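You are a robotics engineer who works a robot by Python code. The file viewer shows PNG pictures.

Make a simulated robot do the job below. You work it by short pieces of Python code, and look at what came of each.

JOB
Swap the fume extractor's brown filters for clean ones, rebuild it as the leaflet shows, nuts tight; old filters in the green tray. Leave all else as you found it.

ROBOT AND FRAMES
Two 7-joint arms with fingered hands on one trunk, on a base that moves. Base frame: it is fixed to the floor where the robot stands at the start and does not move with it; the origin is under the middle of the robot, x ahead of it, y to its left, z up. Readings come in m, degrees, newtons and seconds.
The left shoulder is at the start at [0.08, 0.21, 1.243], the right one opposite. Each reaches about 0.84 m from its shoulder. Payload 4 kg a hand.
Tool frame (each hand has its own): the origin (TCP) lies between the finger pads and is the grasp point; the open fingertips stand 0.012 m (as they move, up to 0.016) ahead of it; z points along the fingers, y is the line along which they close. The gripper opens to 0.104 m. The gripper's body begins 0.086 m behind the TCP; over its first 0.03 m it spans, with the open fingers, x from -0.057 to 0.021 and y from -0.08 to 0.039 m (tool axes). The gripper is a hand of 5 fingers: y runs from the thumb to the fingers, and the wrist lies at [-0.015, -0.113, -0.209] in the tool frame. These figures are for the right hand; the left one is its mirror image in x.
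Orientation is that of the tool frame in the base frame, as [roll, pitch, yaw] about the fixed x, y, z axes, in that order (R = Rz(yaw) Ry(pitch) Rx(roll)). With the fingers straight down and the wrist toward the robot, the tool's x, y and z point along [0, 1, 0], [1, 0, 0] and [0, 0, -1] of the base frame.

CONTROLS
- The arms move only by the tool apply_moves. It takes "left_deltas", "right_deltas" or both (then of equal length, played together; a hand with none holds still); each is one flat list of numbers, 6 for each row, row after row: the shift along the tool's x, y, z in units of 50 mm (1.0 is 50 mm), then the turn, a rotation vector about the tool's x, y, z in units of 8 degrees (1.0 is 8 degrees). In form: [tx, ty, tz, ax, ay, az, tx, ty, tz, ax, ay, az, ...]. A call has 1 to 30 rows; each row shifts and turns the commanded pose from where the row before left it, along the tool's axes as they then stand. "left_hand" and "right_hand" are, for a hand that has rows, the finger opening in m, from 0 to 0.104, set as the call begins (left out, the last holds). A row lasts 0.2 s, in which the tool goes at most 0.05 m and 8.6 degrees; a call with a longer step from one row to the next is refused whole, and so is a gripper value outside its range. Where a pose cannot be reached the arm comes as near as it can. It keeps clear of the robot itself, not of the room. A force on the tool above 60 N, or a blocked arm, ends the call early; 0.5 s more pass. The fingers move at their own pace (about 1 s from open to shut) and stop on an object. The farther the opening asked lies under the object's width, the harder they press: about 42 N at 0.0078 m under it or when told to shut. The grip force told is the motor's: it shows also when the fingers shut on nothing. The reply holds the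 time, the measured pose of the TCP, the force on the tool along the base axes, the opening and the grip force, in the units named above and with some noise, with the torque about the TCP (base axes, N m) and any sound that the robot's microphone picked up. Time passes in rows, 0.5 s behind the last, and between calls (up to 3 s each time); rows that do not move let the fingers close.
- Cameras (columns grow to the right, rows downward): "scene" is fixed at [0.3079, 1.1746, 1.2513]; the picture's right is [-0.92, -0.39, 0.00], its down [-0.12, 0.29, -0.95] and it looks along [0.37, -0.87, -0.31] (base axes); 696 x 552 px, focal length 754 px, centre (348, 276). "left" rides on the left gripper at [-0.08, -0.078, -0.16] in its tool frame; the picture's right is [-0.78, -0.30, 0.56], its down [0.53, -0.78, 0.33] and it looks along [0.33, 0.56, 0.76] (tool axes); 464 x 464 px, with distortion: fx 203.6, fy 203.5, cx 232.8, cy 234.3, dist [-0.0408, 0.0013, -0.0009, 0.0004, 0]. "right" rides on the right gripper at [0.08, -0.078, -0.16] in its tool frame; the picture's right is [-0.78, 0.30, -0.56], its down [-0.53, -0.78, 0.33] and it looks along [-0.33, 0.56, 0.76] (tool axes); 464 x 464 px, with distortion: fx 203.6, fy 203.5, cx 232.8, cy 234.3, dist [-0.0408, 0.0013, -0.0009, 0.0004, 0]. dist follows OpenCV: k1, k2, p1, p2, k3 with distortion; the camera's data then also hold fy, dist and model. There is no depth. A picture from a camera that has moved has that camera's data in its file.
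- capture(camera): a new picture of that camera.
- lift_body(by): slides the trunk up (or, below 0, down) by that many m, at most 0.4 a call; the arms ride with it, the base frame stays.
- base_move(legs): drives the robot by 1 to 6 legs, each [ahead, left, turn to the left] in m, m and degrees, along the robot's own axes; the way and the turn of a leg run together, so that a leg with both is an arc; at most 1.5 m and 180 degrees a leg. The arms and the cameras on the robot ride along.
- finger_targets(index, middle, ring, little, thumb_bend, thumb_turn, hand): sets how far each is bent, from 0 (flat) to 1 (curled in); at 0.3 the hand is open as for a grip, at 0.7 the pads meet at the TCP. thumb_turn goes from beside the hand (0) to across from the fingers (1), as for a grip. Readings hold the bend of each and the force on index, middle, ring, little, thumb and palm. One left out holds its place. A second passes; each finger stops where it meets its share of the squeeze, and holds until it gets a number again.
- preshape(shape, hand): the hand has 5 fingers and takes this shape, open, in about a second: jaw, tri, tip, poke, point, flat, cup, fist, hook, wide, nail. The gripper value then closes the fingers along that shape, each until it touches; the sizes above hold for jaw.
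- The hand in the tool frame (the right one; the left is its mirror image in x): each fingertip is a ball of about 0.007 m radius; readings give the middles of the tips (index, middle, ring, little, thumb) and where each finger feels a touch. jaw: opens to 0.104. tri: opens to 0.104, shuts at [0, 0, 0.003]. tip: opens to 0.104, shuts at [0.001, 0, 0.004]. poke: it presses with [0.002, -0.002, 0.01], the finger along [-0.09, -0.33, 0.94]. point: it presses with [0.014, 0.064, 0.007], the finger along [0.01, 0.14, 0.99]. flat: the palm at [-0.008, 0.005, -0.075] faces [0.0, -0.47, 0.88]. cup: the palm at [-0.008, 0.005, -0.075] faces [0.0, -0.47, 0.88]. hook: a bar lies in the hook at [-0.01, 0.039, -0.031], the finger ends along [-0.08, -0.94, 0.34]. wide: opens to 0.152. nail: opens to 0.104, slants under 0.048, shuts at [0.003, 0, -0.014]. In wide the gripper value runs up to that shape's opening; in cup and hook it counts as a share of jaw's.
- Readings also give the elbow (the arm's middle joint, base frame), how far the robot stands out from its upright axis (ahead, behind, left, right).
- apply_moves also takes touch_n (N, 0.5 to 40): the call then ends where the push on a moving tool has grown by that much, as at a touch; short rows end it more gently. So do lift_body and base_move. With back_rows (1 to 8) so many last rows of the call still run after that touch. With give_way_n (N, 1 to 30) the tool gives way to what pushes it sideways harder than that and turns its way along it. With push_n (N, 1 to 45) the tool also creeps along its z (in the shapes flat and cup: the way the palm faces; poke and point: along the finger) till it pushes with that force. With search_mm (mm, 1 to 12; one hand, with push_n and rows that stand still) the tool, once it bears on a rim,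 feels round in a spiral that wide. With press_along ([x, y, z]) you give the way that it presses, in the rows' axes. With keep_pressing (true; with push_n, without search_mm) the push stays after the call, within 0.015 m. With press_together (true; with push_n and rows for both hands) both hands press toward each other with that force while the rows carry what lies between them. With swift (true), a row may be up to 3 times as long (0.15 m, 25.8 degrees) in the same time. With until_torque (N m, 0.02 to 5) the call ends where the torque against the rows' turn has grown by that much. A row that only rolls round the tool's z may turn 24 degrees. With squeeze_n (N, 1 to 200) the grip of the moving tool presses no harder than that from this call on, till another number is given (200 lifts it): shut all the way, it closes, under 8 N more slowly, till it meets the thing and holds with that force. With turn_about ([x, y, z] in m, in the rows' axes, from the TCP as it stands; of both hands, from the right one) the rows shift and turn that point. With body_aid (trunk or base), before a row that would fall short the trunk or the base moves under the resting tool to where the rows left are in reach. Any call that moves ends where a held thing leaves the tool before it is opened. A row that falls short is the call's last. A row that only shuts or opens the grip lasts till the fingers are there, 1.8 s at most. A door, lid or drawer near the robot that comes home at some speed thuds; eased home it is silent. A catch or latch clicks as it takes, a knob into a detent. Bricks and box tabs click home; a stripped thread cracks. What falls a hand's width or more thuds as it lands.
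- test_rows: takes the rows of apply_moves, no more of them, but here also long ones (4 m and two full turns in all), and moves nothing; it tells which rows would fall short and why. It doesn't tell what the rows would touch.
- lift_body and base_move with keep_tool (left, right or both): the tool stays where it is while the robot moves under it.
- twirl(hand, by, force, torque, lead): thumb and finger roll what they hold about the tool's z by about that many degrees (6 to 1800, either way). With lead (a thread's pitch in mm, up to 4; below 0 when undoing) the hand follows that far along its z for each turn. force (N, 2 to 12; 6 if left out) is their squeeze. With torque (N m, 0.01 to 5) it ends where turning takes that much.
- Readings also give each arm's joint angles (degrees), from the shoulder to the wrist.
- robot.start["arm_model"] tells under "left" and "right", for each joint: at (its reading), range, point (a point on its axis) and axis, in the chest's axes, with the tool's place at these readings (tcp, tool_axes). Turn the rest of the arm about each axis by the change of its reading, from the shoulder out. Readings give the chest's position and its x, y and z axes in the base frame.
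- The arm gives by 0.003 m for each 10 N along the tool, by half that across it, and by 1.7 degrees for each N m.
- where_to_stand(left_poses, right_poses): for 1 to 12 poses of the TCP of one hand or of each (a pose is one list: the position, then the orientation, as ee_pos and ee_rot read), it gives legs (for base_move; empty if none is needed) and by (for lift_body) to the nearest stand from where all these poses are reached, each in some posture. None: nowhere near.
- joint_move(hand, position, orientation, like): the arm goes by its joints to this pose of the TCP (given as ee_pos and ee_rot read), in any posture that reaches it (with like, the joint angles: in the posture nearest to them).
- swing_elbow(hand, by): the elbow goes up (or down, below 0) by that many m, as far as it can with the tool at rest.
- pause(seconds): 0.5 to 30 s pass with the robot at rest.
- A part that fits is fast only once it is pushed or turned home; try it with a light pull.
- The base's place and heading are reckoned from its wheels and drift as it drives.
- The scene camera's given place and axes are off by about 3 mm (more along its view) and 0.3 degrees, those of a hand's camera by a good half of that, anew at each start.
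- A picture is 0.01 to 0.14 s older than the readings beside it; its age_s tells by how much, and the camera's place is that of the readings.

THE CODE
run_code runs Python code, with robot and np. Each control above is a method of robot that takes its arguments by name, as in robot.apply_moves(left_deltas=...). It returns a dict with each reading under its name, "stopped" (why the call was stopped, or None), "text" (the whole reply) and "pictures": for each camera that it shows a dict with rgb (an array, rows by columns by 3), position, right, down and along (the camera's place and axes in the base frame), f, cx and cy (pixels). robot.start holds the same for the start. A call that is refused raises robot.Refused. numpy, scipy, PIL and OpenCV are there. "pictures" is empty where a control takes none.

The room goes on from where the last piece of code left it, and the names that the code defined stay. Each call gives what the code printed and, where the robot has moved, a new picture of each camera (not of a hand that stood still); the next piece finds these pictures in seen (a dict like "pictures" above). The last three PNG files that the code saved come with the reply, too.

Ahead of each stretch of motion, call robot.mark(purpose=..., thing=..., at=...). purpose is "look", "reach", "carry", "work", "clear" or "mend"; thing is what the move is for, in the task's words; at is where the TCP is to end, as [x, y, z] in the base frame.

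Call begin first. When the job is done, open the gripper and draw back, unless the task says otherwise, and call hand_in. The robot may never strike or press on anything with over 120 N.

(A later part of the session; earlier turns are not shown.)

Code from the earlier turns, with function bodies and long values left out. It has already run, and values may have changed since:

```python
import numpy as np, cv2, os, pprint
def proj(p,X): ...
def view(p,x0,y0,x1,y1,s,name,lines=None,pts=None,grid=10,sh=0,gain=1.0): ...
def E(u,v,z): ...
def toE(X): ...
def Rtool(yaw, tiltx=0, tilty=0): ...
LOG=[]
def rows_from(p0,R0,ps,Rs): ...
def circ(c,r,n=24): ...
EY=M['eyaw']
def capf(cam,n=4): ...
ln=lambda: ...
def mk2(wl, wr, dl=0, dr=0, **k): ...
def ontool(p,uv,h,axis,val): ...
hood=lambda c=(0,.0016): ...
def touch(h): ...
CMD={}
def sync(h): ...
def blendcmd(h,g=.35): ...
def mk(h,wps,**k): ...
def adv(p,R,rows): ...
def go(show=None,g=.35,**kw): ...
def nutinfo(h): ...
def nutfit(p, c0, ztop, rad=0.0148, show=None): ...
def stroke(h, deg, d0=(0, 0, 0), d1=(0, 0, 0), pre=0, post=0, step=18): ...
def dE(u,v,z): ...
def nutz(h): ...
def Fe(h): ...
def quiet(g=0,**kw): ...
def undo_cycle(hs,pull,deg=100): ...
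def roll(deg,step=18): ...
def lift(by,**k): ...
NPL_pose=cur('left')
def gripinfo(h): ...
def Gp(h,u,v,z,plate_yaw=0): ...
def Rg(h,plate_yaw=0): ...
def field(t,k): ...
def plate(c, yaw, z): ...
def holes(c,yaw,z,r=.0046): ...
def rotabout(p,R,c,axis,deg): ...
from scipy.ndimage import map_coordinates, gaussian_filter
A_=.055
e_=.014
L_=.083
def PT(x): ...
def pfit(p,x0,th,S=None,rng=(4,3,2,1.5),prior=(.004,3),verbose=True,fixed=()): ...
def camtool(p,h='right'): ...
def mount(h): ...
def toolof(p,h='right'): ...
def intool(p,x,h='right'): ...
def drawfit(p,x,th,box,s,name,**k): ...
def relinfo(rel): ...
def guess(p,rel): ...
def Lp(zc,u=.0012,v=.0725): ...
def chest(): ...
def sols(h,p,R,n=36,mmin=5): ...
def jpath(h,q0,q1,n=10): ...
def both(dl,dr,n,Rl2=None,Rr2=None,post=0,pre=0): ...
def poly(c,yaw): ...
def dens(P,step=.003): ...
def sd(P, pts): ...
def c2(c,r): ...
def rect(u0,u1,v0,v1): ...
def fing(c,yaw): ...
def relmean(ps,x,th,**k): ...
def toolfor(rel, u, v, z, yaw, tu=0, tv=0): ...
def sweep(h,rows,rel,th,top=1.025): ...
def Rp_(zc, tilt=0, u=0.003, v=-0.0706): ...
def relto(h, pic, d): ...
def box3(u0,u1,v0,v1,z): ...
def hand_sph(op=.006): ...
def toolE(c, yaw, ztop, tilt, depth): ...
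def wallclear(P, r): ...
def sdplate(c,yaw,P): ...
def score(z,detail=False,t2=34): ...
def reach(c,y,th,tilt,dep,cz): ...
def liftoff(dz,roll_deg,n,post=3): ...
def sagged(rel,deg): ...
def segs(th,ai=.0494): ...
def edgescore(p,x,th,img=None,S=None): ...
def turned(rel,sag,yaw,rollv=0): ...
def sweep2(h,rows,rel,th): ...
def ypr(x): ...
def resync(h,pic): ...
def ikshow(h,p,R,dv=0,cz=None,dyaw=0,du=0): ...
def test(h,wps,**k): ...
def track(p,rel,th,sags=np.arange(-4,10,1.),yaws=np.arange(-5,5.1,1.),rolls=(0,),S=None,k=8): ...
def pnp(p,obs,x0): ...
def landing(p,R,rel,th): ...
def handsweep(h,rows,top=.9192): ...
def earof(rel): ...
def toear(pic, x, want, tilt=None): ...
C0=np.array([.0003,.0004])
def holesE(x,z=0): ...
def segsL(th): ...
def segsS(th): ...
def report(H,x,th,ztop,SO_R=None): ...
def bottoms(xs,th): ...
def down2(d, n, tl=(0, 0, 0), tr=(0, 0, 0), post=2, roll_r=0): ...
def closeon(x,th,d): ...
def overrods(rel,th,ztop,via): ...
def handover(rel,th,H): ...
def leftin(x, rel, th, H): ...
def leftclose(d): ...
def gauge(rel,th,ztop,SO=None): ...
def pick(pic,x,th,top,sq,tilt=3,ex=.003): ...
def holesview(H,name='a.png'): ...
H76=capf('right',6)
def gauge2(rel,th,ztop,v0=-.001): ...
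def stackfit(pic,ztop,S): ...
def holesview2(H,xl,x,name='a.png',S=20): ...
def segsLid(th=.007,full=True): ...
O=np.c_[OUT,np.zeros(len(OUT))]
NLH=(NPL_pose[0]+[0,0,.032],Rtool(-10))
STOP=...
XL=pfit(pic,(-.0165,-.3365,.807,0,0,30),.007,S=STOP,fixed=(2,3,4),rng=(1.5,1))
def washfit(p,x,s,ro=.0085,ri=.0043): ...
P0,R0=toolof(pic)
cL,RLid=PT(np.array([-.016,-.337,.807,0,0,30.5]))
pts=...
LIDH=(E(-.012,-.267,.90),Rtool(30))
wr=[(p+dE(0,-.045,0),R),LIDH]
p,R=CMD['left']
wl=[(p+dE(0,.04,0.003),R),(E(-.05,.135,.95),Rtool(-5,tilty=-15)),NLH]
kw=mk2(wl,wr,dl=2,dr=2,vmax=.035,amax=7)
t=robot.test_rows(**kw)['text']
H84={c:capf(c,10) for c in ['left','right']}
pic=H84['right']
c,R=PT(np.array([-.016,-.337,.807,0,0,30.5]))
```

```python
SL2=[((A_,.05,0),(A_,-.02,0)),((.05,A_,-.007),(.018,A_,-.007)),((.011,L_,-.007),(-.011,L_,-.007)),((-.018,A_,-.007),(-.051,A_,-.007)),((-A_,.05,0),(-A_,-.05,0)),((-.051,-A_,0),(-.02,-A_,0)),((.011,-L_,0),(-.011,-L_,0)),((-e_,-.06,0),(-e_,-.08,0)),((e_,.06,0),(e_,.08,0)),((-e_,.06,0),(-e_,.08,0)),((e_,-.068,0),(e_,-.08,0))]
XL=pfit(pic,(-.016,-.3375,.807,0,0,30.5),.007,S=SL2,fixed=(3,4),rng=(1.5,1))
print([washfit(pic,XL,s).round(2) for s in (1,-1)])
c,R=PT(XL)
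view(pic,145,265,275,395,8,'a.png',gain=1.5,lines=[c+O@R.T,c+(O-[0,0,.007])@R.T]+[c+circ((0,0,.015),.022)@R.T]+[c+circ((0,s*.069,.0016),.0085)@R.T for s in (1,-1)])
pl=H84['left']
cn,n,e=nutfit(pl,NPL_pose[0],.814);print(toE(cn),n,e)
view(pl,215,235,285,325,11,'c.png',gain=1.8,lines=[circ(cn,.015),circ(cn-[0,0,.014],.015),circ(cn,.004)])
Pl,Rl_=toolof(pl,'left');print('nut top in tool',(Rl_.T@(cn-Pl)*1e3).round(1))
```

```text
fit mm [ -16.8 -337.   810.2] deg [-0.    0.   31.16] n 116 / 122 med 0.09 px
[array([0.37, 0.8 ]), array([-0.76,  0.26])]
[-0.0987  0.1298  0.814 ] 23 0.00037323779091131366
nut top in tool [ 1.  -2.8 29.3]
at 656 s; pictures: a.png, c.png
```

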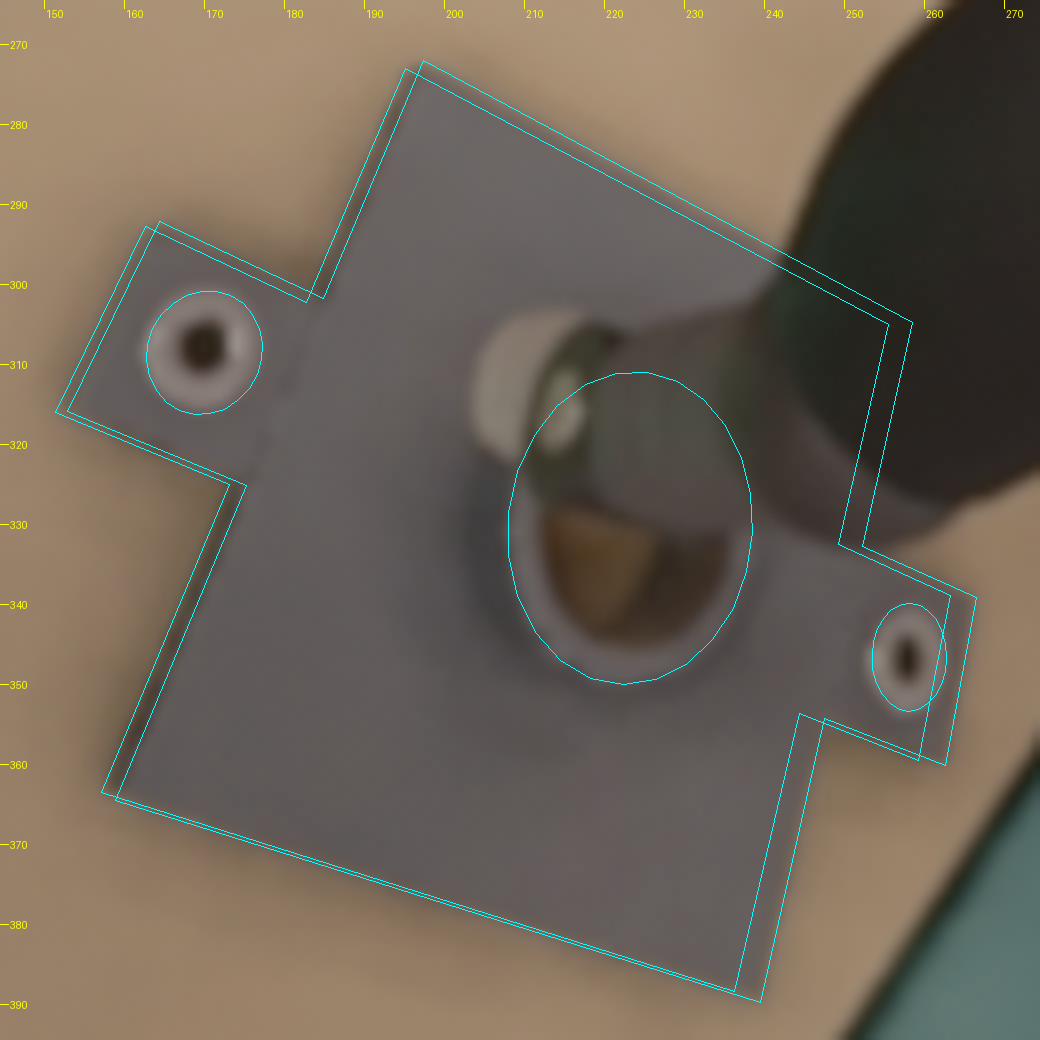

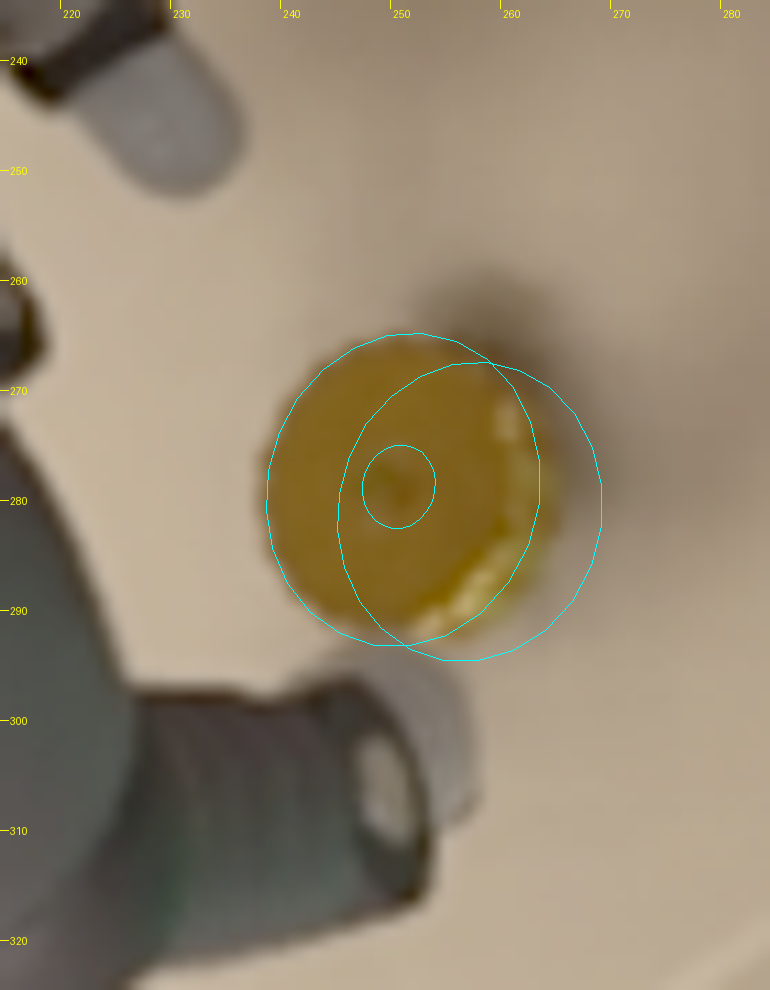

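```python
resync('right',H84['right']);resync('left',H84['left'])
Rr=Rtool(30.8);cl=E(-.0163,-.337,.8203);GR=(cl-Rr@np.array([-.001,.0005,0]),Rr)
Rl=Rtool(-10);GL=(np.r_[cn[:2],.8133],Rl)
kw=mk2([GL],[(GR[0]+dE(0,.006,.028),Rr),GR],dl=1,vmax=.025,blend=.012)
print(len(kw['left_deltas'])//6,robot.test_rows(**kw)['text'].split('\n')[0])
robot.mark(purpose='reach',thing='lid (right hand) and left nut (left hand)',at=[float(a) for a in GR[0]])
r=go(**kw)
H85={c:capf(c,8) for c in ['left','right']}
pic=H85['right']
SL3=[((A_,.05,0),(A_,.02,0)),((.05,A_,0),(.018,A_,0)),((.011,L_,0),(-.011,L_,0)),((-.018,A_,0),(-.051,A_,0)),((-A_,.05,-.007),(-A_,-.05,-.007)),((e_,.06,0),(e_,.08,0)),((-e_,.06,-.007),(-e_,.08,-.007)),((-.051,-A_,0),(-.04,-A_,0))]
x=pfit(pic,(-.0163,-.337,.807,0,0,30.8),.007,S=SL3,fixed=(2,3,4),rng=(2.5,1.5,1));print('lid centre in tool',(intool(pic,x)[0]*1e3).round(1))
c,R=PT(x)
view(pic,130,190,300,360,6,'a.png',gain=1.6,lines=[c+O@R.T,c+(O-[0,0,.007])@R.T]+[c+circ((0,0,.015),.022)@R.T])
pl=H85['left'];cn2,n,e=nutfit(pl,cn,.814);Pl,Rl_=toolof(pl,'left');print('nut top in tool',(Rl_.T@(cn2-Pl)*1e3).round(1),n,e)
view(pl,205,225,285,325,10,'c.png',gain=1.8,lines=[circ(cn2,.015),circ(cn2,.004)])
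```

```text
6 every row is in reach
t 657.3 stopped: None
  left E [-0.0978  0.1287  0.8153] rot [179.7, -0.1, 92.7] F [-0.2, 0.3, 0.3] T [0.0, -0.01, -0.01] w 0.0462 g 0.0
     q [88.3, 43.1, -144.4, 101.8, -3.6, -36.9, 47.7] elbow [-0.4209  0.3486  1.1265] ff [0.0, 0.0, 0.0, 0.0, 0.0, 0.0]
  right E [-0.0173 -0.3344  0.8201] rot [180.0, -0.1, 133.6] F [-0.3, 0.2, 1.0] T [0.02, -0.01, -0.01] w 0.066 g 0.2
     q [37.1, -14.8, 14.4, 97.0, 40.1, -71.0, -76.7] elbow [-0.3446 -0.2282  1.0503] ff [0.0, 0.5, 0.0, 0.0, 0.0, 0.2]
  > left joints allow a turn about the tool's z of: [40.0, -160.0]
  > right joints allow a turn about the tool's z of: [40.0, -90.0]
  > stops so far: 1, the hardest at 72 N
    left measured-commanded mm [ 0.8573 -1.0356  2.    ] deg [ 0.11 -0.29 -0.21]
    right measured-commanded mm [-0.0321  2.0208 -0.2   ] deg [ 0.07  0.07 -0.11]
  fit mm [ -15.8 -336.2  807. ] deg [-0.    0.   30.86] n 76 / 86 med 0.13 px
lid centre in tool [-1.4 -1.5 12. ]
nut top in tool [-1.1 -1.3 -0.6] 23 0.00032925543650725485
at 657 s; pictures: scene, right, left, a.png, c.png
```

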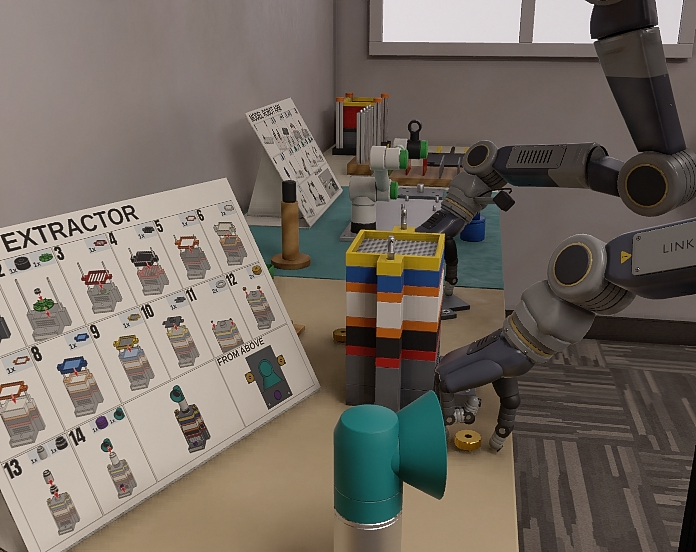

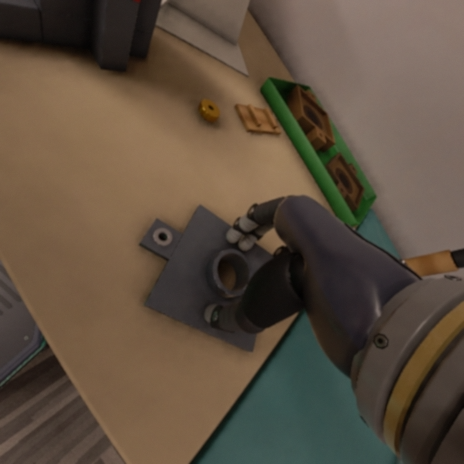

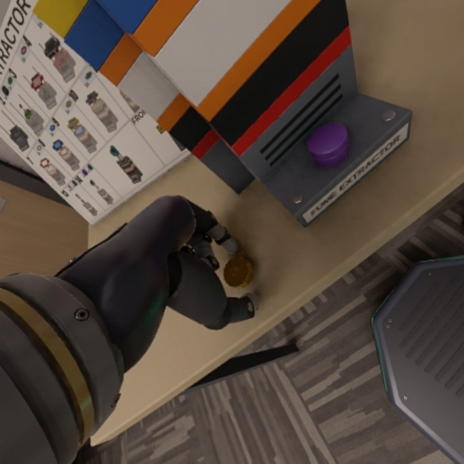

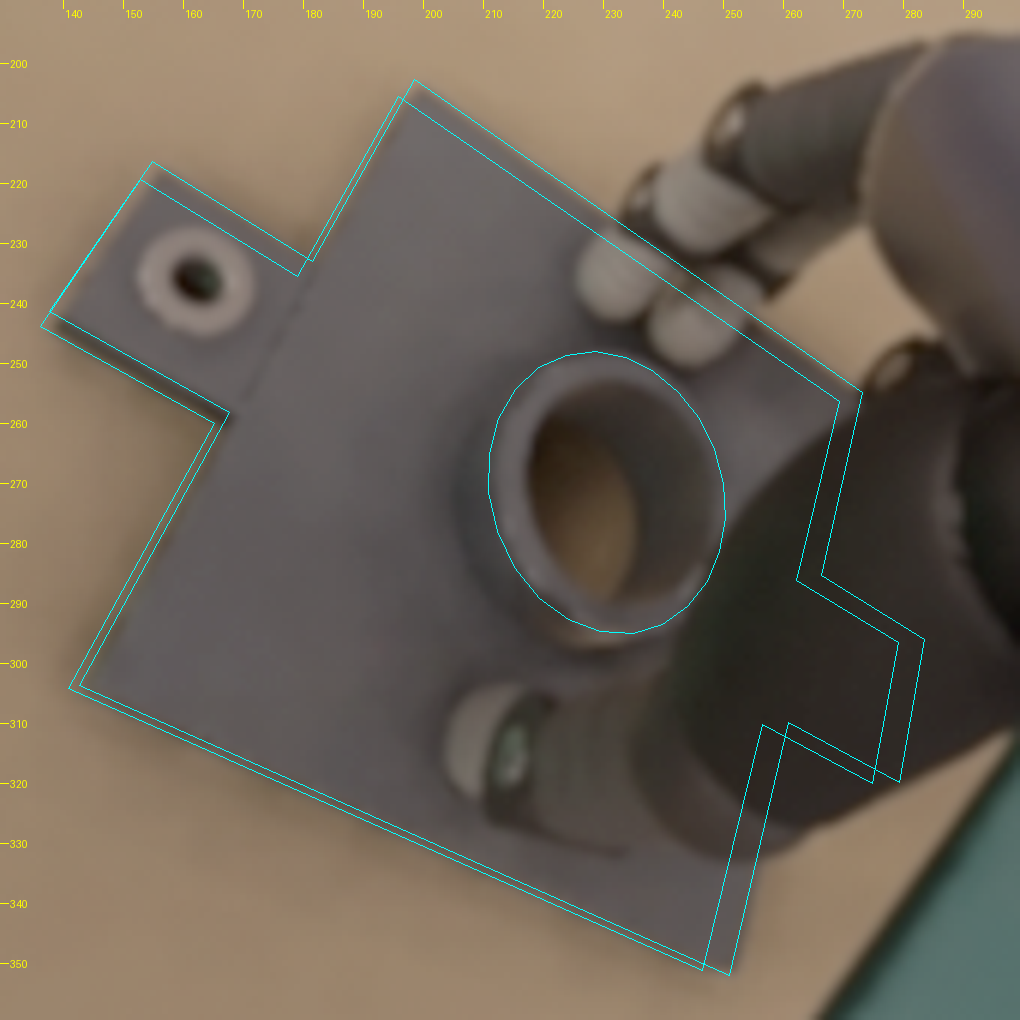

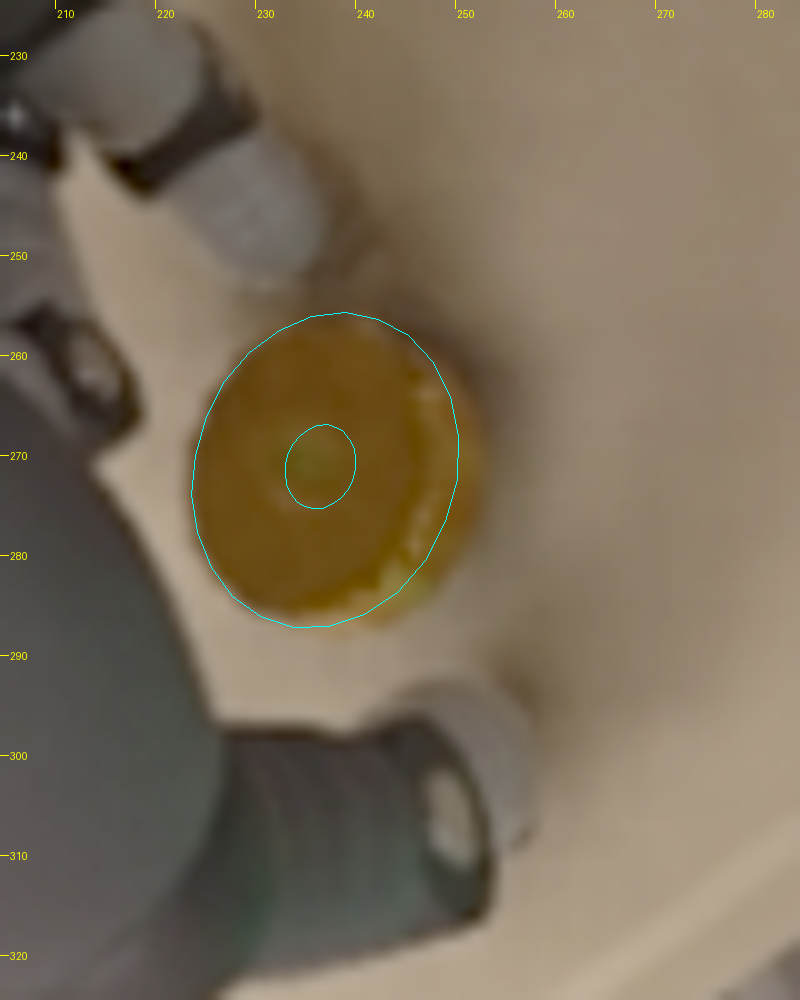

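```python
resync('right',H85['right']);resync('left',H85['left'])
pl_,Rl=CMD['left'];pr_,Rr=CMD['right']
r=go(left_deltas=rows_from(pl_,Rl,[pl_+Rl@np.array([-.0008,0,.0003])],[Rl])+[0.]*42,right_deltas=rows_from(pr_,Rr,[pr_+Rr@np.array([0,0,-.0008])],[Rr])+[0.]*42,left_hand=0.,right_hand=0.,squeeze_n=10,g=.1)
gripinfo('left');gripinfo('right')
H86={c:capf(c,8) for c in ['left','right']}
pic=H86['right']
x=pfit(pic,x,.007,S=SL3,fixed=(2,3,4),rng=(2.5,1.5,1));rel=intool(pic,x);print('lid centre in tool',(rel[0]*1e3).round(1),relinfo(rel))
c,R=PT(x)
view(pic,130,190,300,360,6,'a.png',gain=1.6,lines=[c+O@R.T,c+(O-[0,0,.007])@R.T]+[c+circ((0,0,.015),.022)@R.T])
pl=H86['left'];cn2,n,e=nutfit(pl,cn2,.814,rad=.0145);Pl,Rl_=toolof(pl,'left');print('nut top in tool',(Rl_.T@(cn2-Pl)*1e3).round(1),n,e)
view(pl,205,225,285,325,10,'c.png',gain=1.8,lines=[circ(cn2,.0145),circ(cn2,.004)])
```

```text
t 660.3 stopped: None
  left E [-0.0978  0.1283  0.8154] rot [179.7, -0.1, 92.7] F [-0.1, 0.7, 0.4] T [0.0, -0.01, -0.01] w 0.0251 g 9.8
     q [88.3, 43.0, -144.4, 101.9, -3.6, -36.9, 47.7] elbow [-0.4209  0.3486  1.1265] ff [8.4, 0.1, 0.0, 0.1, 8.4, 0.0]
  right E [-0.0173 -0.3345  0.8201] rot [180.0, -0.1, 133.6] F [0.3, 0.0, -0.5] T [-0.01, -0.03, 0.0] w 0.0364 g 10.4
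     q [37.0, -14.9, 14.4, 97.0, 40.0, -71.1, -76.6] elbow [-0.3446 -0.2282  1.0503] ff [4.8, 4.6, 0.1, 0.0, 9.2, 0.0]
  > left joints allow a turn about the tool's z of: [40.0, -160.0]
  > right joints allow a turn about the tool's z of: [40.0, -90.0]
  > stops so far: 1, the hardest at 72 N
    left measured-commanded mm [ 0.0204 -0.3058  1.6564] deg [ 0.06 -0.14  0.11]
    right measured-commanded mm [-1.3678 -0.2497 -0.0588] deg [ 0.04 -0.02 -0.07]
left_touch: [[0.0003, 0.0135, 0.0037], -, -, -, [0.0012, -0.0149, 0.0032]]
[[-0.0005, 0.0181, 0.0036], [0.009, -0.0014, -0.0585], [0.0255, -0.0049, -0.065], [0.0366, -0.0052, -0.0695], [-0.0003, -0.0198, 0.0034]]
Fmean E [0.15 0.03 0.23] w 0.0251 g 9.8 [8.4, 0.1, 0.0, 0.1, 8.4, 0.0]
right_touch: [[0.0071, 0.0178, 0.0033], [-0.0073, 0.0188, 0.0045], -, -, [-0.0006, -0.0229, 0.0032]]
[[0.0087, 0.0235, 0.0041], [-0.0086, 0.0241, 0.0037], [-0.0248, -0.0043, -0.0652], [-0.0383, -0.0061, -0.0702], [-0.0005, -0.0285, 0.0026]]
Fmean E [-0.07  0.03 -0.27] w 0.0364 g 10.4 [4.8, 4.6, 0.1, 0.0, 9.2, 0.0]
  fit mm [ -17.6 -337.4  807. ] deg [-0.    0.   30.94] n 77 / 86 med 0.12 px
lid centre in tool [-1.5 -3.6 12. ] ear in tool mm [-70.5  -3.4  11.9]  rot(u,v,z) [-0.09 -0.12  0.15]
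nut top in tool [ 0.3 -2.2 -0.4] 23 0.000374386440503282
at 660 s; pictures: scene, right, left, a.png, c.png
```

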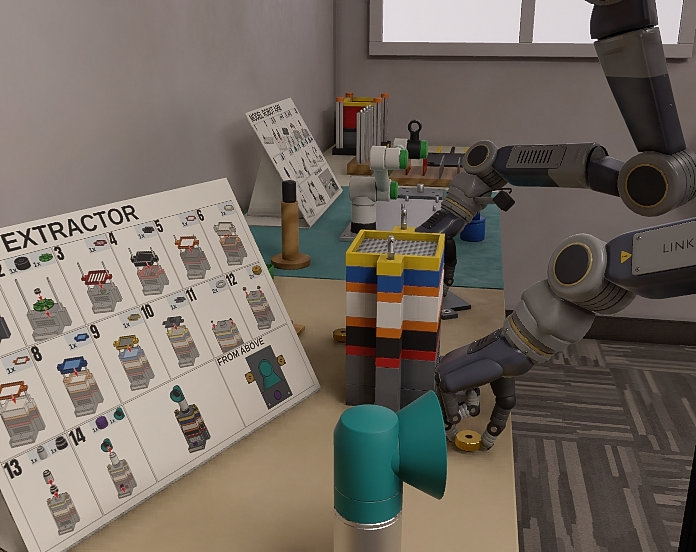

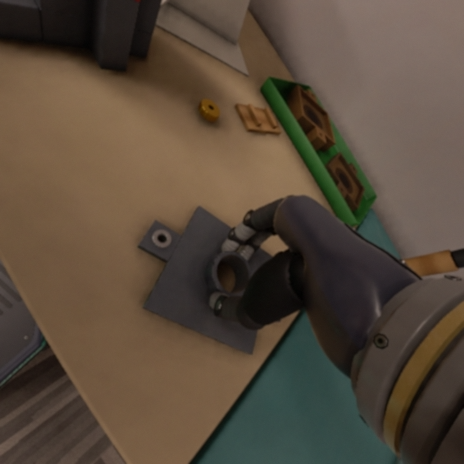

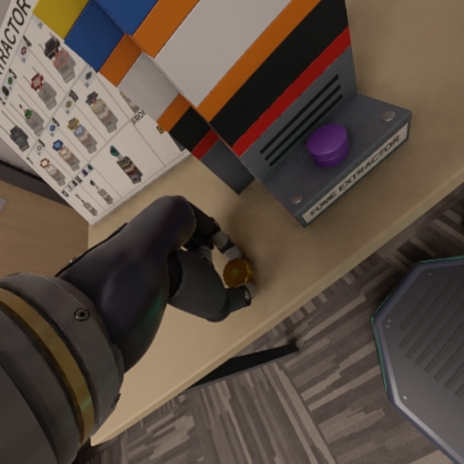

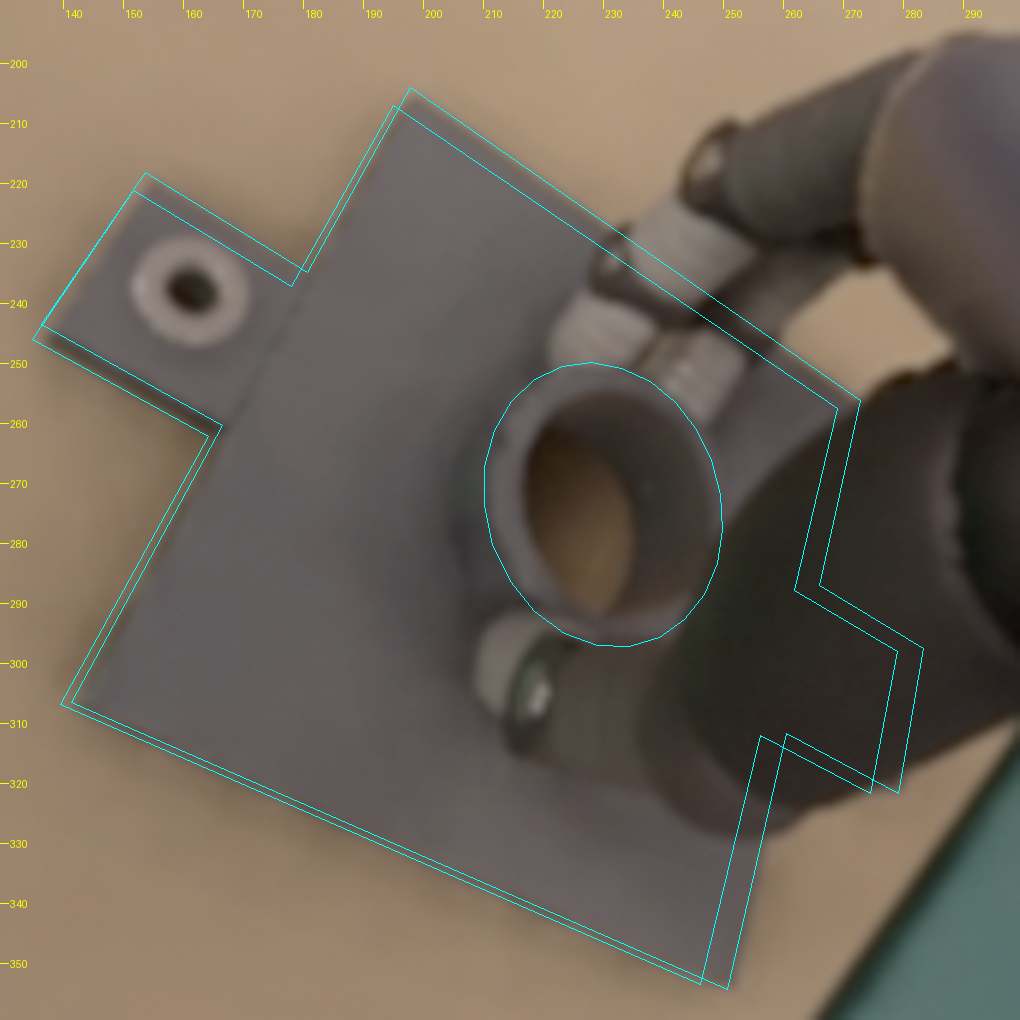

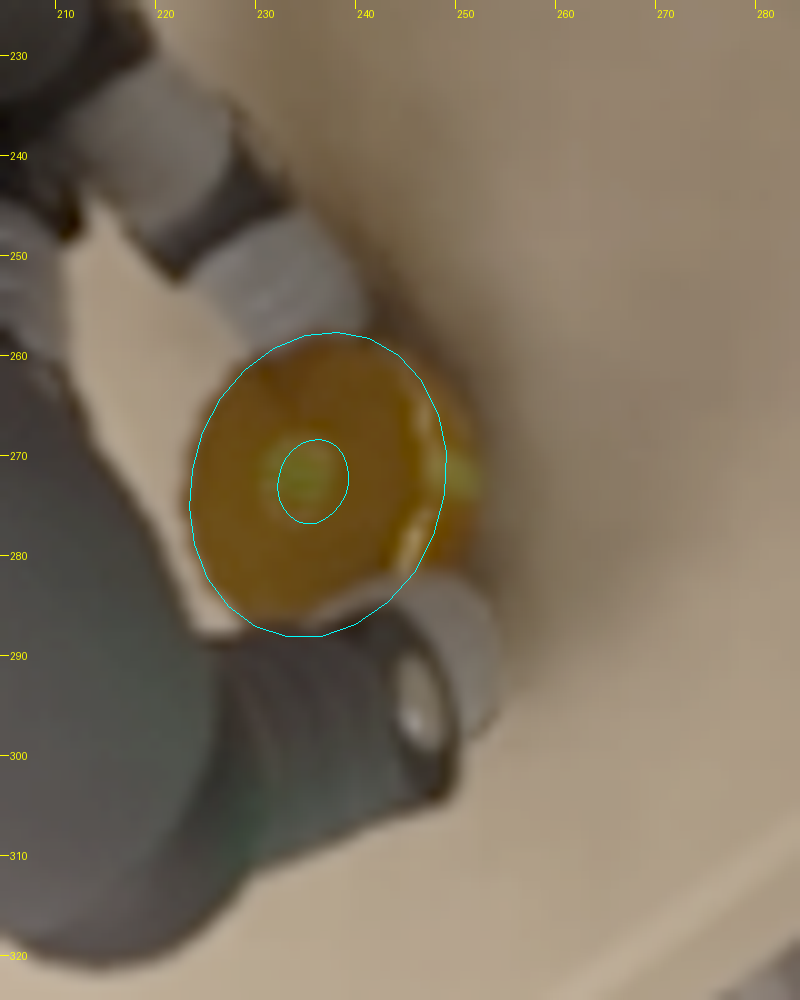

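```python
import ast
def L_(i):
    d={}
    for l in LOG[i].split('\n'):
        if ': ' in l:
            k,v=l.split(': ',1)
            try: d[k]=ast.literal_eval(v)
            except Exception: d[k]=v
    return d
for i in list(range(0,66)):
    if not LOG[i]: continue
    d=L_(i)
    if 'chest position' not in d: continue
    s='%d t%.0f ch %.3f'%(i,d['time_s'],d['chest position'][2])
    for h in ('left','right'):
        if h+'_ee_pos' in d: s+=' | %s y%.0f q%s w%.3f'%(toE(d[h+'_ee_pos']).round(3),(d[h+'_ee_rot'][2]-90-EY+180)%360-180,np.round(d[h+'_joint angles']).astype(int).tolist(),d[h+'_gripper_width'])
    print(s)
print([ (j['range']) for j in robot.start['arm_model']['right']['joints']] if 'joints' in robot.start['arm_model']['right'] else robot.start['arm_model']['right'])
```

```text
-86, 113, 14, -76, 5] w0.084 | [ 0.002 -0.067  1.022] y15 q[63, 31, -118, 113, -6, -79, 64] w0.042
20 t104 ch 1.433 | [0.001 0.081 1.068] y-15 q[58, 16, -86, 113, 14, -76, 5] w0.102 | [ 0.002 -0.067  1.021] y15 q[63, 31, -118, 113, -6, -79, 64] w0.042
21 t106 ch 1.433 | [0.001 0.082 1.058] y-42 q[56, 28, -84, 106, 42, -72, -21] w0.044 | [ 0.002 -0.067  1.021] y15 q[63, 31, -118, 113, -6, -79, 64] w0.042
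22 t176 ch 1.433 | [0.001 0.082 1.058] y-42 q[56, 28, -84, 106, 42, -72, -21] w0.045 | [ 0.002 -0.066  1.023] y14 q[66, 26, -117, 113, -8, -80, 58] w0.033
23 t244 ch 1.431 | [0.001 0.082 1.058] y-42 q[56, 28, -83, 106, 42, -72, -20] w0.045 | [ 0.002 -0.067  1.028] y63 q[67, 46, -112, 110, 38, -53, 5] w0.033
24 t246 ch 1.431 | [0.002 0.071 1.021] y-105 q[32, 47, -77, 74, 82, -84, -84] w0.038 | [ 0.002 -0.066  1.022] y5 q[76, 15, -121, 112, -18, -83, 57] w0.036
25 t249 ch 1.431 | [0.002 0.072 1.02 ] y-105 q[32, 47, -77, 75, 82, -84, -84] w0.023 | [ 0.003 -0.066  1.022] y5 q[76, 15, -121, 112, -18, -83, 57] w0.024
26 t261 ch 1.432 | [0.001 0.071 1.022] y-5 q[76, 8, -106, 107, -1, -69, 14] w0.023 | [ 0.001 -0.067  1.023] y105 q[52, 64, -110, 95, 91, -48, -54] w0.023
27 t265 ch 1.430 | [0.   0.07 1.02] y-105 q[32, 47, -77, 75, 82, -84, -83] w0.037 | [ 0.004 -0.066  1.025] y5 q[72, 16, -119, 112, -17, -84, 58] w0.038
28 t268 ch 1.432 | [0.003 0.07  1.022] y-5 q[77, 8, -107, 107, -1, -68, 14] w0.025 | [ 0.003 -0.067  1.027] y105 q[51, 66, -112, 96, 94, -46, -54] w0.023
29 t272 ch 1.432 | [-0.     0.07   1.022] y-105 q[32, 46, -76, 74, 81, -84, -84] w0.035 | [ 0.003 -0.067  1.026] y5 q[71, 18, -119, 112, -16, -84, 60] w0.039
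30 t276 ch 1.432 | [0.002 0.07  1.023] y-5 q[78, 7, -108, 107, -2, -68, 14] w0.023 | [ 0.004 -0.068  1.027] y105 q[49, 69, -114, 96, 96, -42, -53] w0.025
31 t279 ch 1.434 | [0.    0.071 1.022] y-105 q[32, 46, -75, 75, 81, -85, -84] w0.038 | [ 0.002 -0.068  1.027] y5 q[67, 20, -117, 112, -15, -85, 62] w0.036
32 t282 ch 1.434 | [0.003 0.071 1.024] y-5 q[78, 6, -107, 107, -2, -69, 13] w0.026 | [ 0.004 -0.067  1.027] y105 q[48, 72, -117, 96, 100, -39, -55] w0.025
33 t286 ch 1.433 | [0.001 0.071 1.022] y-105 q[31, 46, -75, 74, 81, -85, -84] w0.036 | [ 0.004 -0.067  1.027] y5 q[63, 23, -115, 112, -13, -86, 66] w0.038
34 t291 ch 1.432 | [0.001 0.071 1.023] y-5 q[76, 8, -107, 107, -1, -69, 14] w0.024 | [ 0.002 -0.067  1.027] y105 q[48, 72, -117, 96, 100, -39, -54] w0.022
35 t294 ch 1.433 | [0.002 0.072 1.023] y-105 q[32, 47, -76, 74, 81, -84, -84] w0.036 | [ 0.002 -0.068  1.027] y5 q[64, 23, -116, 112, -13, -86, 66] w0.039
36 t298 ch 1.432 | [0.004 0.07  1.023] y-5 q[77, 6, -107, 107, -2, -68, 12] w0.026 | [ 0.004 -0.069  1.03 ] y105 q[48, 73, -117, 96, 101, -39, -55] w0.024
37 t299 ch 1.433 | [0.004 0.07  1.023] y-4 q[77, 6, -107, 107, -2, -68, 13] w0.026 | [ 0.002 -0.068  1.05 ] y105 q[49, 75, -115, 98, 101, -40, -53] w0.024
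38 t302 ch 1.432 | [0.002 0.069 1.022] y-105 q[31, 46, -75, 74, 80, -85, -84] w0.038 | [ 0.103 -0.146  0.824] y70 q[52, 43, -112, 53, 105, -26, -74] w0.024
39 t304 ch 1.432 | [0.003 0.069 1.022] y-105 q[31, 46, -75, 74, 80, -85, -84] w0.038 | [ 0.099 -0.147  0.813] y70 q[52, 41, -109, 50, 105, -26, -77] w0.025
40 t309 ch 1.433 | [0.003 0.071 1.024] y35 q[78, -12, -109, 101, -40, -79, 48] w0.026 | [ 0.002 -0.163  1.079] y10 q[90, 38, -124, 129, 2, -80, 52] w0.045
41 t312 ch 1.433 | [0.001 0.072 1.023] y-105 q[31, 46, -74, 75, 79, -85, -84] w0.038 | [ 0.002 -0.163  1.079] y10 q[90, 39, -125, 130, 2, -80, 53] w0.045
42 t316 ch 1.432 | [0.002 0.069 1.024] y35 q[79, -12, -110, 101, -40, -79, 48] w0.026 | [ 0.003 -0.164  1.079] y10 q[90, 38, -125, 129, 2, -80, 52] w0.045
43 t319 ch 1.433 | [0.003 0.07  1.025] y-105 q[31, 46, -74, 75, 79, -86, -84] w0.038 | [ 0.002 -0.164  1.079] y10 q[90, 39, -125, 130, 2, -80, 53] w0.045
44 t323 ch 1.434 | [0.002 0.071 1.024] y35 q[79, -12, -110, 101, -40, -80, 48] w0.025 | [ 0.002 -0.164  1.079] y10 q[90, 38, -125, 129, 2, -80, 53] w0.045
45 t326 ch 1.433 | [0.002 0.07  1.024] y-105 q[31, 46, -75, 75, 80, -85, -84] w0.037 | [ 0.002 -0.163  1.079] y10 q[90, 39, -125, 130, 2, -80, 53] w0.045
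46 t329 ch 1.432 | [0.003 0.071 1.026] y35 q[79, -12, -110, 101, -40, -80, 48] w0.026 | [ 0.002 -0.164  1.079] y10 q[90, 38, -125, 129, 2, -80, 52] w0.045
47 t332 ch 1.432 | [0.002 0.07  1.025] y-105 q[31, 46, -74, 75, 80, -85, -84] w0.038 | [ 0.002 -0.163  1.079] y10 q[90, 39, -125, 130, 2, -80, 53] w0.045
48 t336 ch 1.434 | [0.002 0.072 1.025] y35 q[78, -12, -109, 101, -40, -80, 49] w0.026 | [ 0.003 -0.164  1.078] y10 q[90, 38, -125, 129, 2, -80, 53] w0.045
49 t339 ch 1.433 | [0.002 0.072 1.025] y-105 q[32, 46, -75, 75, 81, -85, -84] w0.037 | [ 0.002 -0.164  1.078] y10 q[90, 39, -125, 130, 2, -80, 53] w0.045
50 t342 ch 1.433 | [0.004 0.071 1.028] y35 q[79, -13, -110, 101, -41, -80, 47] w0.023 | [ 0.002 -0.164  1.078] y10 q[90, 38, -125, 130, 2, -80, 52] w0.045
51 t346 ch 1.433 | [0.001 0.071 1.027] y-105 q[31, 46, -74, 75, 79, -86, -83] w0.035 | [ 0.002 -0.164  1.078] y10 q[90, 39, -125, 130, 2, -80, 53] w0.045
52 t350 ch 1.433 | [0.002 0.071 1.03 ] y35 q[79, -13, -109, 102, -40, -80, 47] w0.022 | [ 0.002 -0.165  1.078] y10 q[90, 38, -125, 130, 2, -80, 52] w0.045
53 t352 ch 1.432 | [0.001 0.072 1.051] y35 q[81, -16, -110, 104, -42, -82, 42] w0.024 | [ 0.002 -0.165  1.078] y10 q[90, 38, -125, 129, 2, -80, 52] w0.045
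54 t353 ch 1.432 | [0.001 0.072 1.051] y35 q[81, -16, -110, 104, -42, -82, 42] w0.023 | [ 0.002 -0.165  1.078] y10 q[90, 38, -125, 129, 2, -80, 52] w0.150
55 t357 ch 1.432 | [-0.096  0.129  0.917] y-10 q[90, 42, -144, 103, -2, -38, 45] w0.023 | [0.001 0.005 1.114] y0 q[6, 29, -65, 109, -10, -110, 69] w0.125
56 t358 ch 1.343 | [-0.095  0.13   0.827] y-10 q[90, 42, -144, 103, -2, -38, 45] w0.023 | [0.001 0.005 1.024] y0 q[6, 29, -66, 109, -10, -110, 69] w0.125
57 t360 ch 1.343 | [-0.096  0.129  0.812] y-10 q[91, 41, -145, 100, -4, -36, 46] w0.025 | [0.001 0.004 1.024] y0 q[6, 29, -66, 109, -10, -110, 69] w0.125
58 t363 ch 1.343 | [-0.239  0.299  0.932] y-35 q[106, 91, -143, 110, 131, -22, -93] w0.043 | [0.002 0.005 0.998] y0 q[10, 25, -69, 107, -13, -105, 69] w0.125
59 t365 ch 1.343 | [-0.239  0.299  0.933] y-35 q[106, 91, -143, 110, 131, -22, -93] w0.043 | [0.002 0.004 1.002] y-0 q[10, 25, -68, 108, -12, -105, 69] w0.101
60 t368 ch 1.342 | [-0.237  0.299  0.933] y-35 q[106, 91, -143, 110, 131, -22, -92] w0.043 | [0.006 0.007 1.015] y0 q[8, 27, -66, 109, -10, -107, 68] w0.102
61 t370 ch 1.343 | [-0.238  0.297  0.933] y-35 q[106, 91, -143, 110, 131, -22, -92] w0.043 | [-0.002  0.004  1.017] y0 q[8, 27, -66, 110, -11, -109, 68] w0.040
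62 t372 ch 1.343 | [-0.237  0.297  0.933] y-35 q[106, 91, -143, 110, 131, -22, -92] w0.043 | [-0.002  0.003  1.023] y0 q[7, 28, -66, 110, -11, -110, 68] w0.038
63 t374 ch 1.342 | [-0.238  0.299  0.933] y-35 q[106, 91, -143, 110, 131, -22, -93] w0.043 | [-0.002  0.003  1.03 ] y-0 q[6, 28, -65, 111, -10, -111, 68] w0.039
64 t377 ch 1.343 | [-0.238  0.299  0.933] y-35 q[106, 91, -143, 110, 131, -22, -93] w0.043 | [-0.004  0.002  1.052] y-0 q[3, 31, -61, 112, -9, -115, 67] w0.037
65 t382 ch 1.343 | [-0.238  0.298  0.933] y-35 q[106, 91, -143, 110, 131, -22, -93] w0.043 | [-0.019 -0.338  0.828] y30 q[50, -15, 6, 97, 39, -72, -80] w0.037
{'at': [-67.17, 65.71, 21.43, 94.69, -55.74, -115.33, 9.08], 'range': [[-107.0, 107.0], [-66.0, 124.0], [-147.0, 147.0], [2.0, 147.0], [-164.0, 164.0], [-115.0, 115.0], [-172.0, 172.0]], 'point': [[0.0777, -0.2126, 0.0698], [0.0778, -0.2125, -0.0002], [0.1097, -0.1368, -0.037], [0.1744, 0.0356, -0.1399], [0.2101, 0.0319, -0.0486], [0.3025, 0.0605, 0.131], [0.3448, 0.0606, 0.0752]], 'axis': [[0.0018, 0.002, -1.0], [0.9217, -0.388, 0.0009], [0.3544, 0.8409, -0.409], [0.8002, -0.499, -0.3325], [0.4531, 0.14, 0.8804], [0.1258, -0.9878, 0.0923], [0.6038, 0.0024, -0.7971]], 'slides': [False, False, False, False, False, False, False], 'tcp': [0.4165, 0.0761, -0.0779], 'tool_axes': [[0.0, 1.0, 0.0031], [1.0, 0.0, 0.0025], [0.0025, 0.0031, -1.0]]}
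at 660 s; pictures: none, as the robot has not moved
```

```python
resync('right',H86['right']);resync('left',H86['left']);relLid0=rel
robot.mark(purpose='carry',thing='lid with its two washers',at=[float(a) for a in toolfor(rel,C0[0],C0[1],1.0062,0)[0]])
lift(.10)
w=[toolfor(rel,-.014,-.25,1.035,24),toolfor(rel,-.008,-.16,1.052,14),toolfor(rel,-.001,-.03,1.048,2),toolfor(rel,C0[0]+.001,C0[1],1.040,0)]
rows=test('right',w,vmax=.028,amax=4,blend=.04)
p,R=CMD['right'];worst=1
for row in np.reshape(rows,(-1,6)):
    p,R=adv(p,R,row);c=p+R@rel[0];Rp=R@rel[1];d=[]
    for s in (1,-1):
        q=Rp.T@(E(0.0003,s*.069,1.0245)-c);d.append(np.hypot(max(0,sdplate(np.zeros(2),0,q[None])[0]-.004),max(0,-.007-q[2])))
    worst=min(worst,*d)
print(worst)
print(robot.test_rows(right_deltas=rows)['text'])
P=capf('right',8);x=pfit(P,guess(P,rel),.007,S=SL3,rng=(2,1.5,1),prior=(.002,1));print(relinfo(intool(P,x)),washfit(P,x,1))
```

```text
t 662.1 stopped: None
  left E [-0.0959  0.1288  0.9144] rot [179.7, -0.1, 92.7] F [0.3, -0.7, -0.7] T [0.0, 0.01, -0.01] w 0.0262 g 9.6
     q [88.5, 42.8, -144.3, 101.8, -3.5, -36.9, 47.3] elbow [-0.4231  0.3506  1.2276] ff [8.5, 0.0, 0.0, 0.0, 8.5, 0.0]
  right E [-0.0168 -0.3336  0.9212] rot [180.0, -0.1, 133.6] F [-0.3, 0.0, -0.7] T [0.01, 0.0, -0.01] w 0.0364 g 10.2
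     q [38.5, -14.7, 13.2, 97.0, 39.7, -71.2, -76.8] elbow [-0.3444 -0.2252  1.1474] ff [4.9, 4.3, 0.0, 0.1, 9.3, 0.0]
  > stops so far: 1, the hardest at 72 N
    left measured-commanded mm [ 1.8509 -0.2286  0.1942]
    right measured-commanded mm [-0.8088  0.7657  1.8309]
chest 1.3332 -> 1.4346
17 every row is in reach
0.00850000000000007
every row is in reach
right fingertips at the last pose, as now bent (base frame): [[0.62, 0.336, 1.05], [0.625, 0.318, 1.05], [0.601, 0.296, 1.119], [0.602, 0.284, 1.124], [0.572, 0.316, 1.051]]
  fit mm [ -16.3 -337.   907.8] deg [-0.04  0.63 31.1 ] n 75 / 86 med 0.08 px
ear in tool mm [-70.8  -2.5  12.4]  rot(u,v,z) [0.08 0.54 0.33] [ 0.889  -0.1436]
at 662 s; pictures: scene, right, left
```

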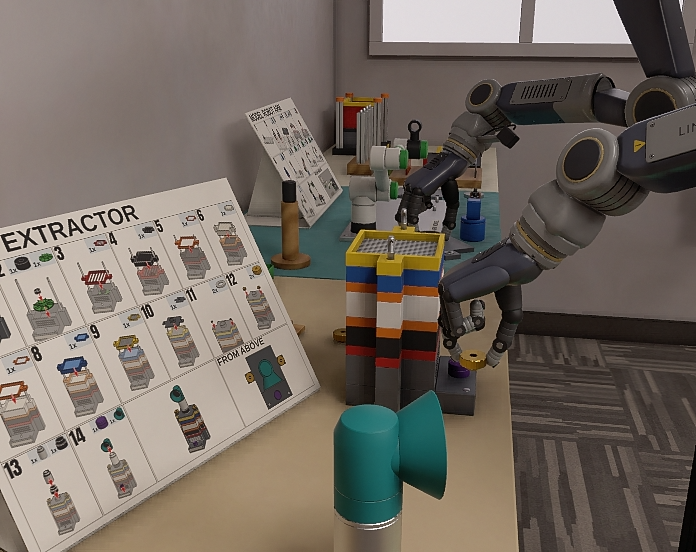

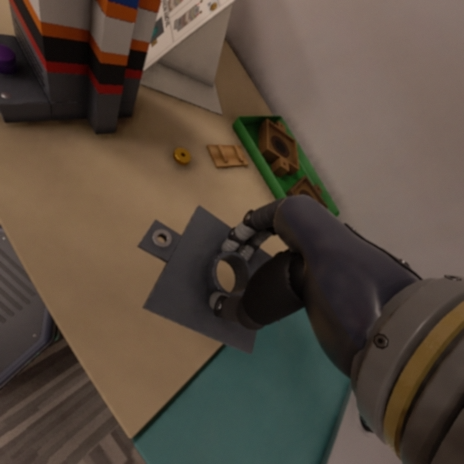

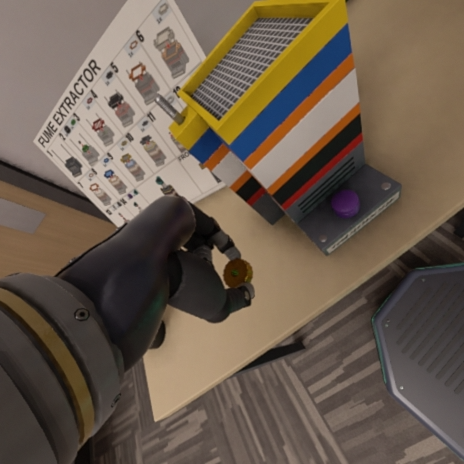

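```python
r=go(right_deltas=rows)
H87={c:capf(c,10) for c in ['left','right','scene']}
pic=H87['right']
x=pfit(pic,guess(pic,rel),.007,S=SL3,rng=(2,1.5,1),prior=(.002,1));print(relinfo(intool(pic,x)),washfit(pic,x,1))
drawfit(pic,x,.007,(110,180,290,360),6,'a.png',gain=1.4)
drawfit(H87['scene'],x,.007,(335,185,455,275),9,'c.png',gain=1.4,pts=[E(.0003,.0694,1.0245),E(.0003,-.0686,1.0245)])
drawfit(H87['left'],x,.007,(130,0,370,160),4.5,'d.png',gain=1.4,pts=[E(.0003,.0694,1.0245),E(.0003,-.0686,1.0245)])
```

```text
t 665.8 stopped: None
  right E [0.004  0.0014 1.0547] rot [-179.9, -0.3, 102.9] F [-1.1, -0.5, -1.2] T [-0.03, 0.0, -0.02] w 0.0352 g 9.8
     q [11.5, 16.0, -65.8, 103.9, -19.7, -95.9, 65.1] elbow [-0.183  -0.2832  1.1436] ff [4.6, 5.1, 0.1, 0.0, 9.0, 0.1]
  > right joints allow a turn about the tool's z of: [30.0, -250.0]
  > stops so far: 1, the hardest at 72 N
    right measured-commanded mm [-0.9296 -0.5493  2.6962] deg [0.21 0.02 0.14]
  fit mm [   0.7    1.2 1044.1] deg [-1.41  0.02  1.27] n 75 / 86 med 0.13 px
ear in tool mm [-68.6  -2.    9.1]  rot(u,v,z) [-1.7  -0.23  1.26] [ 0.7739 -2.141 ]
at 666 s; pictures: scene, right, a.png, c.png, d.png
```

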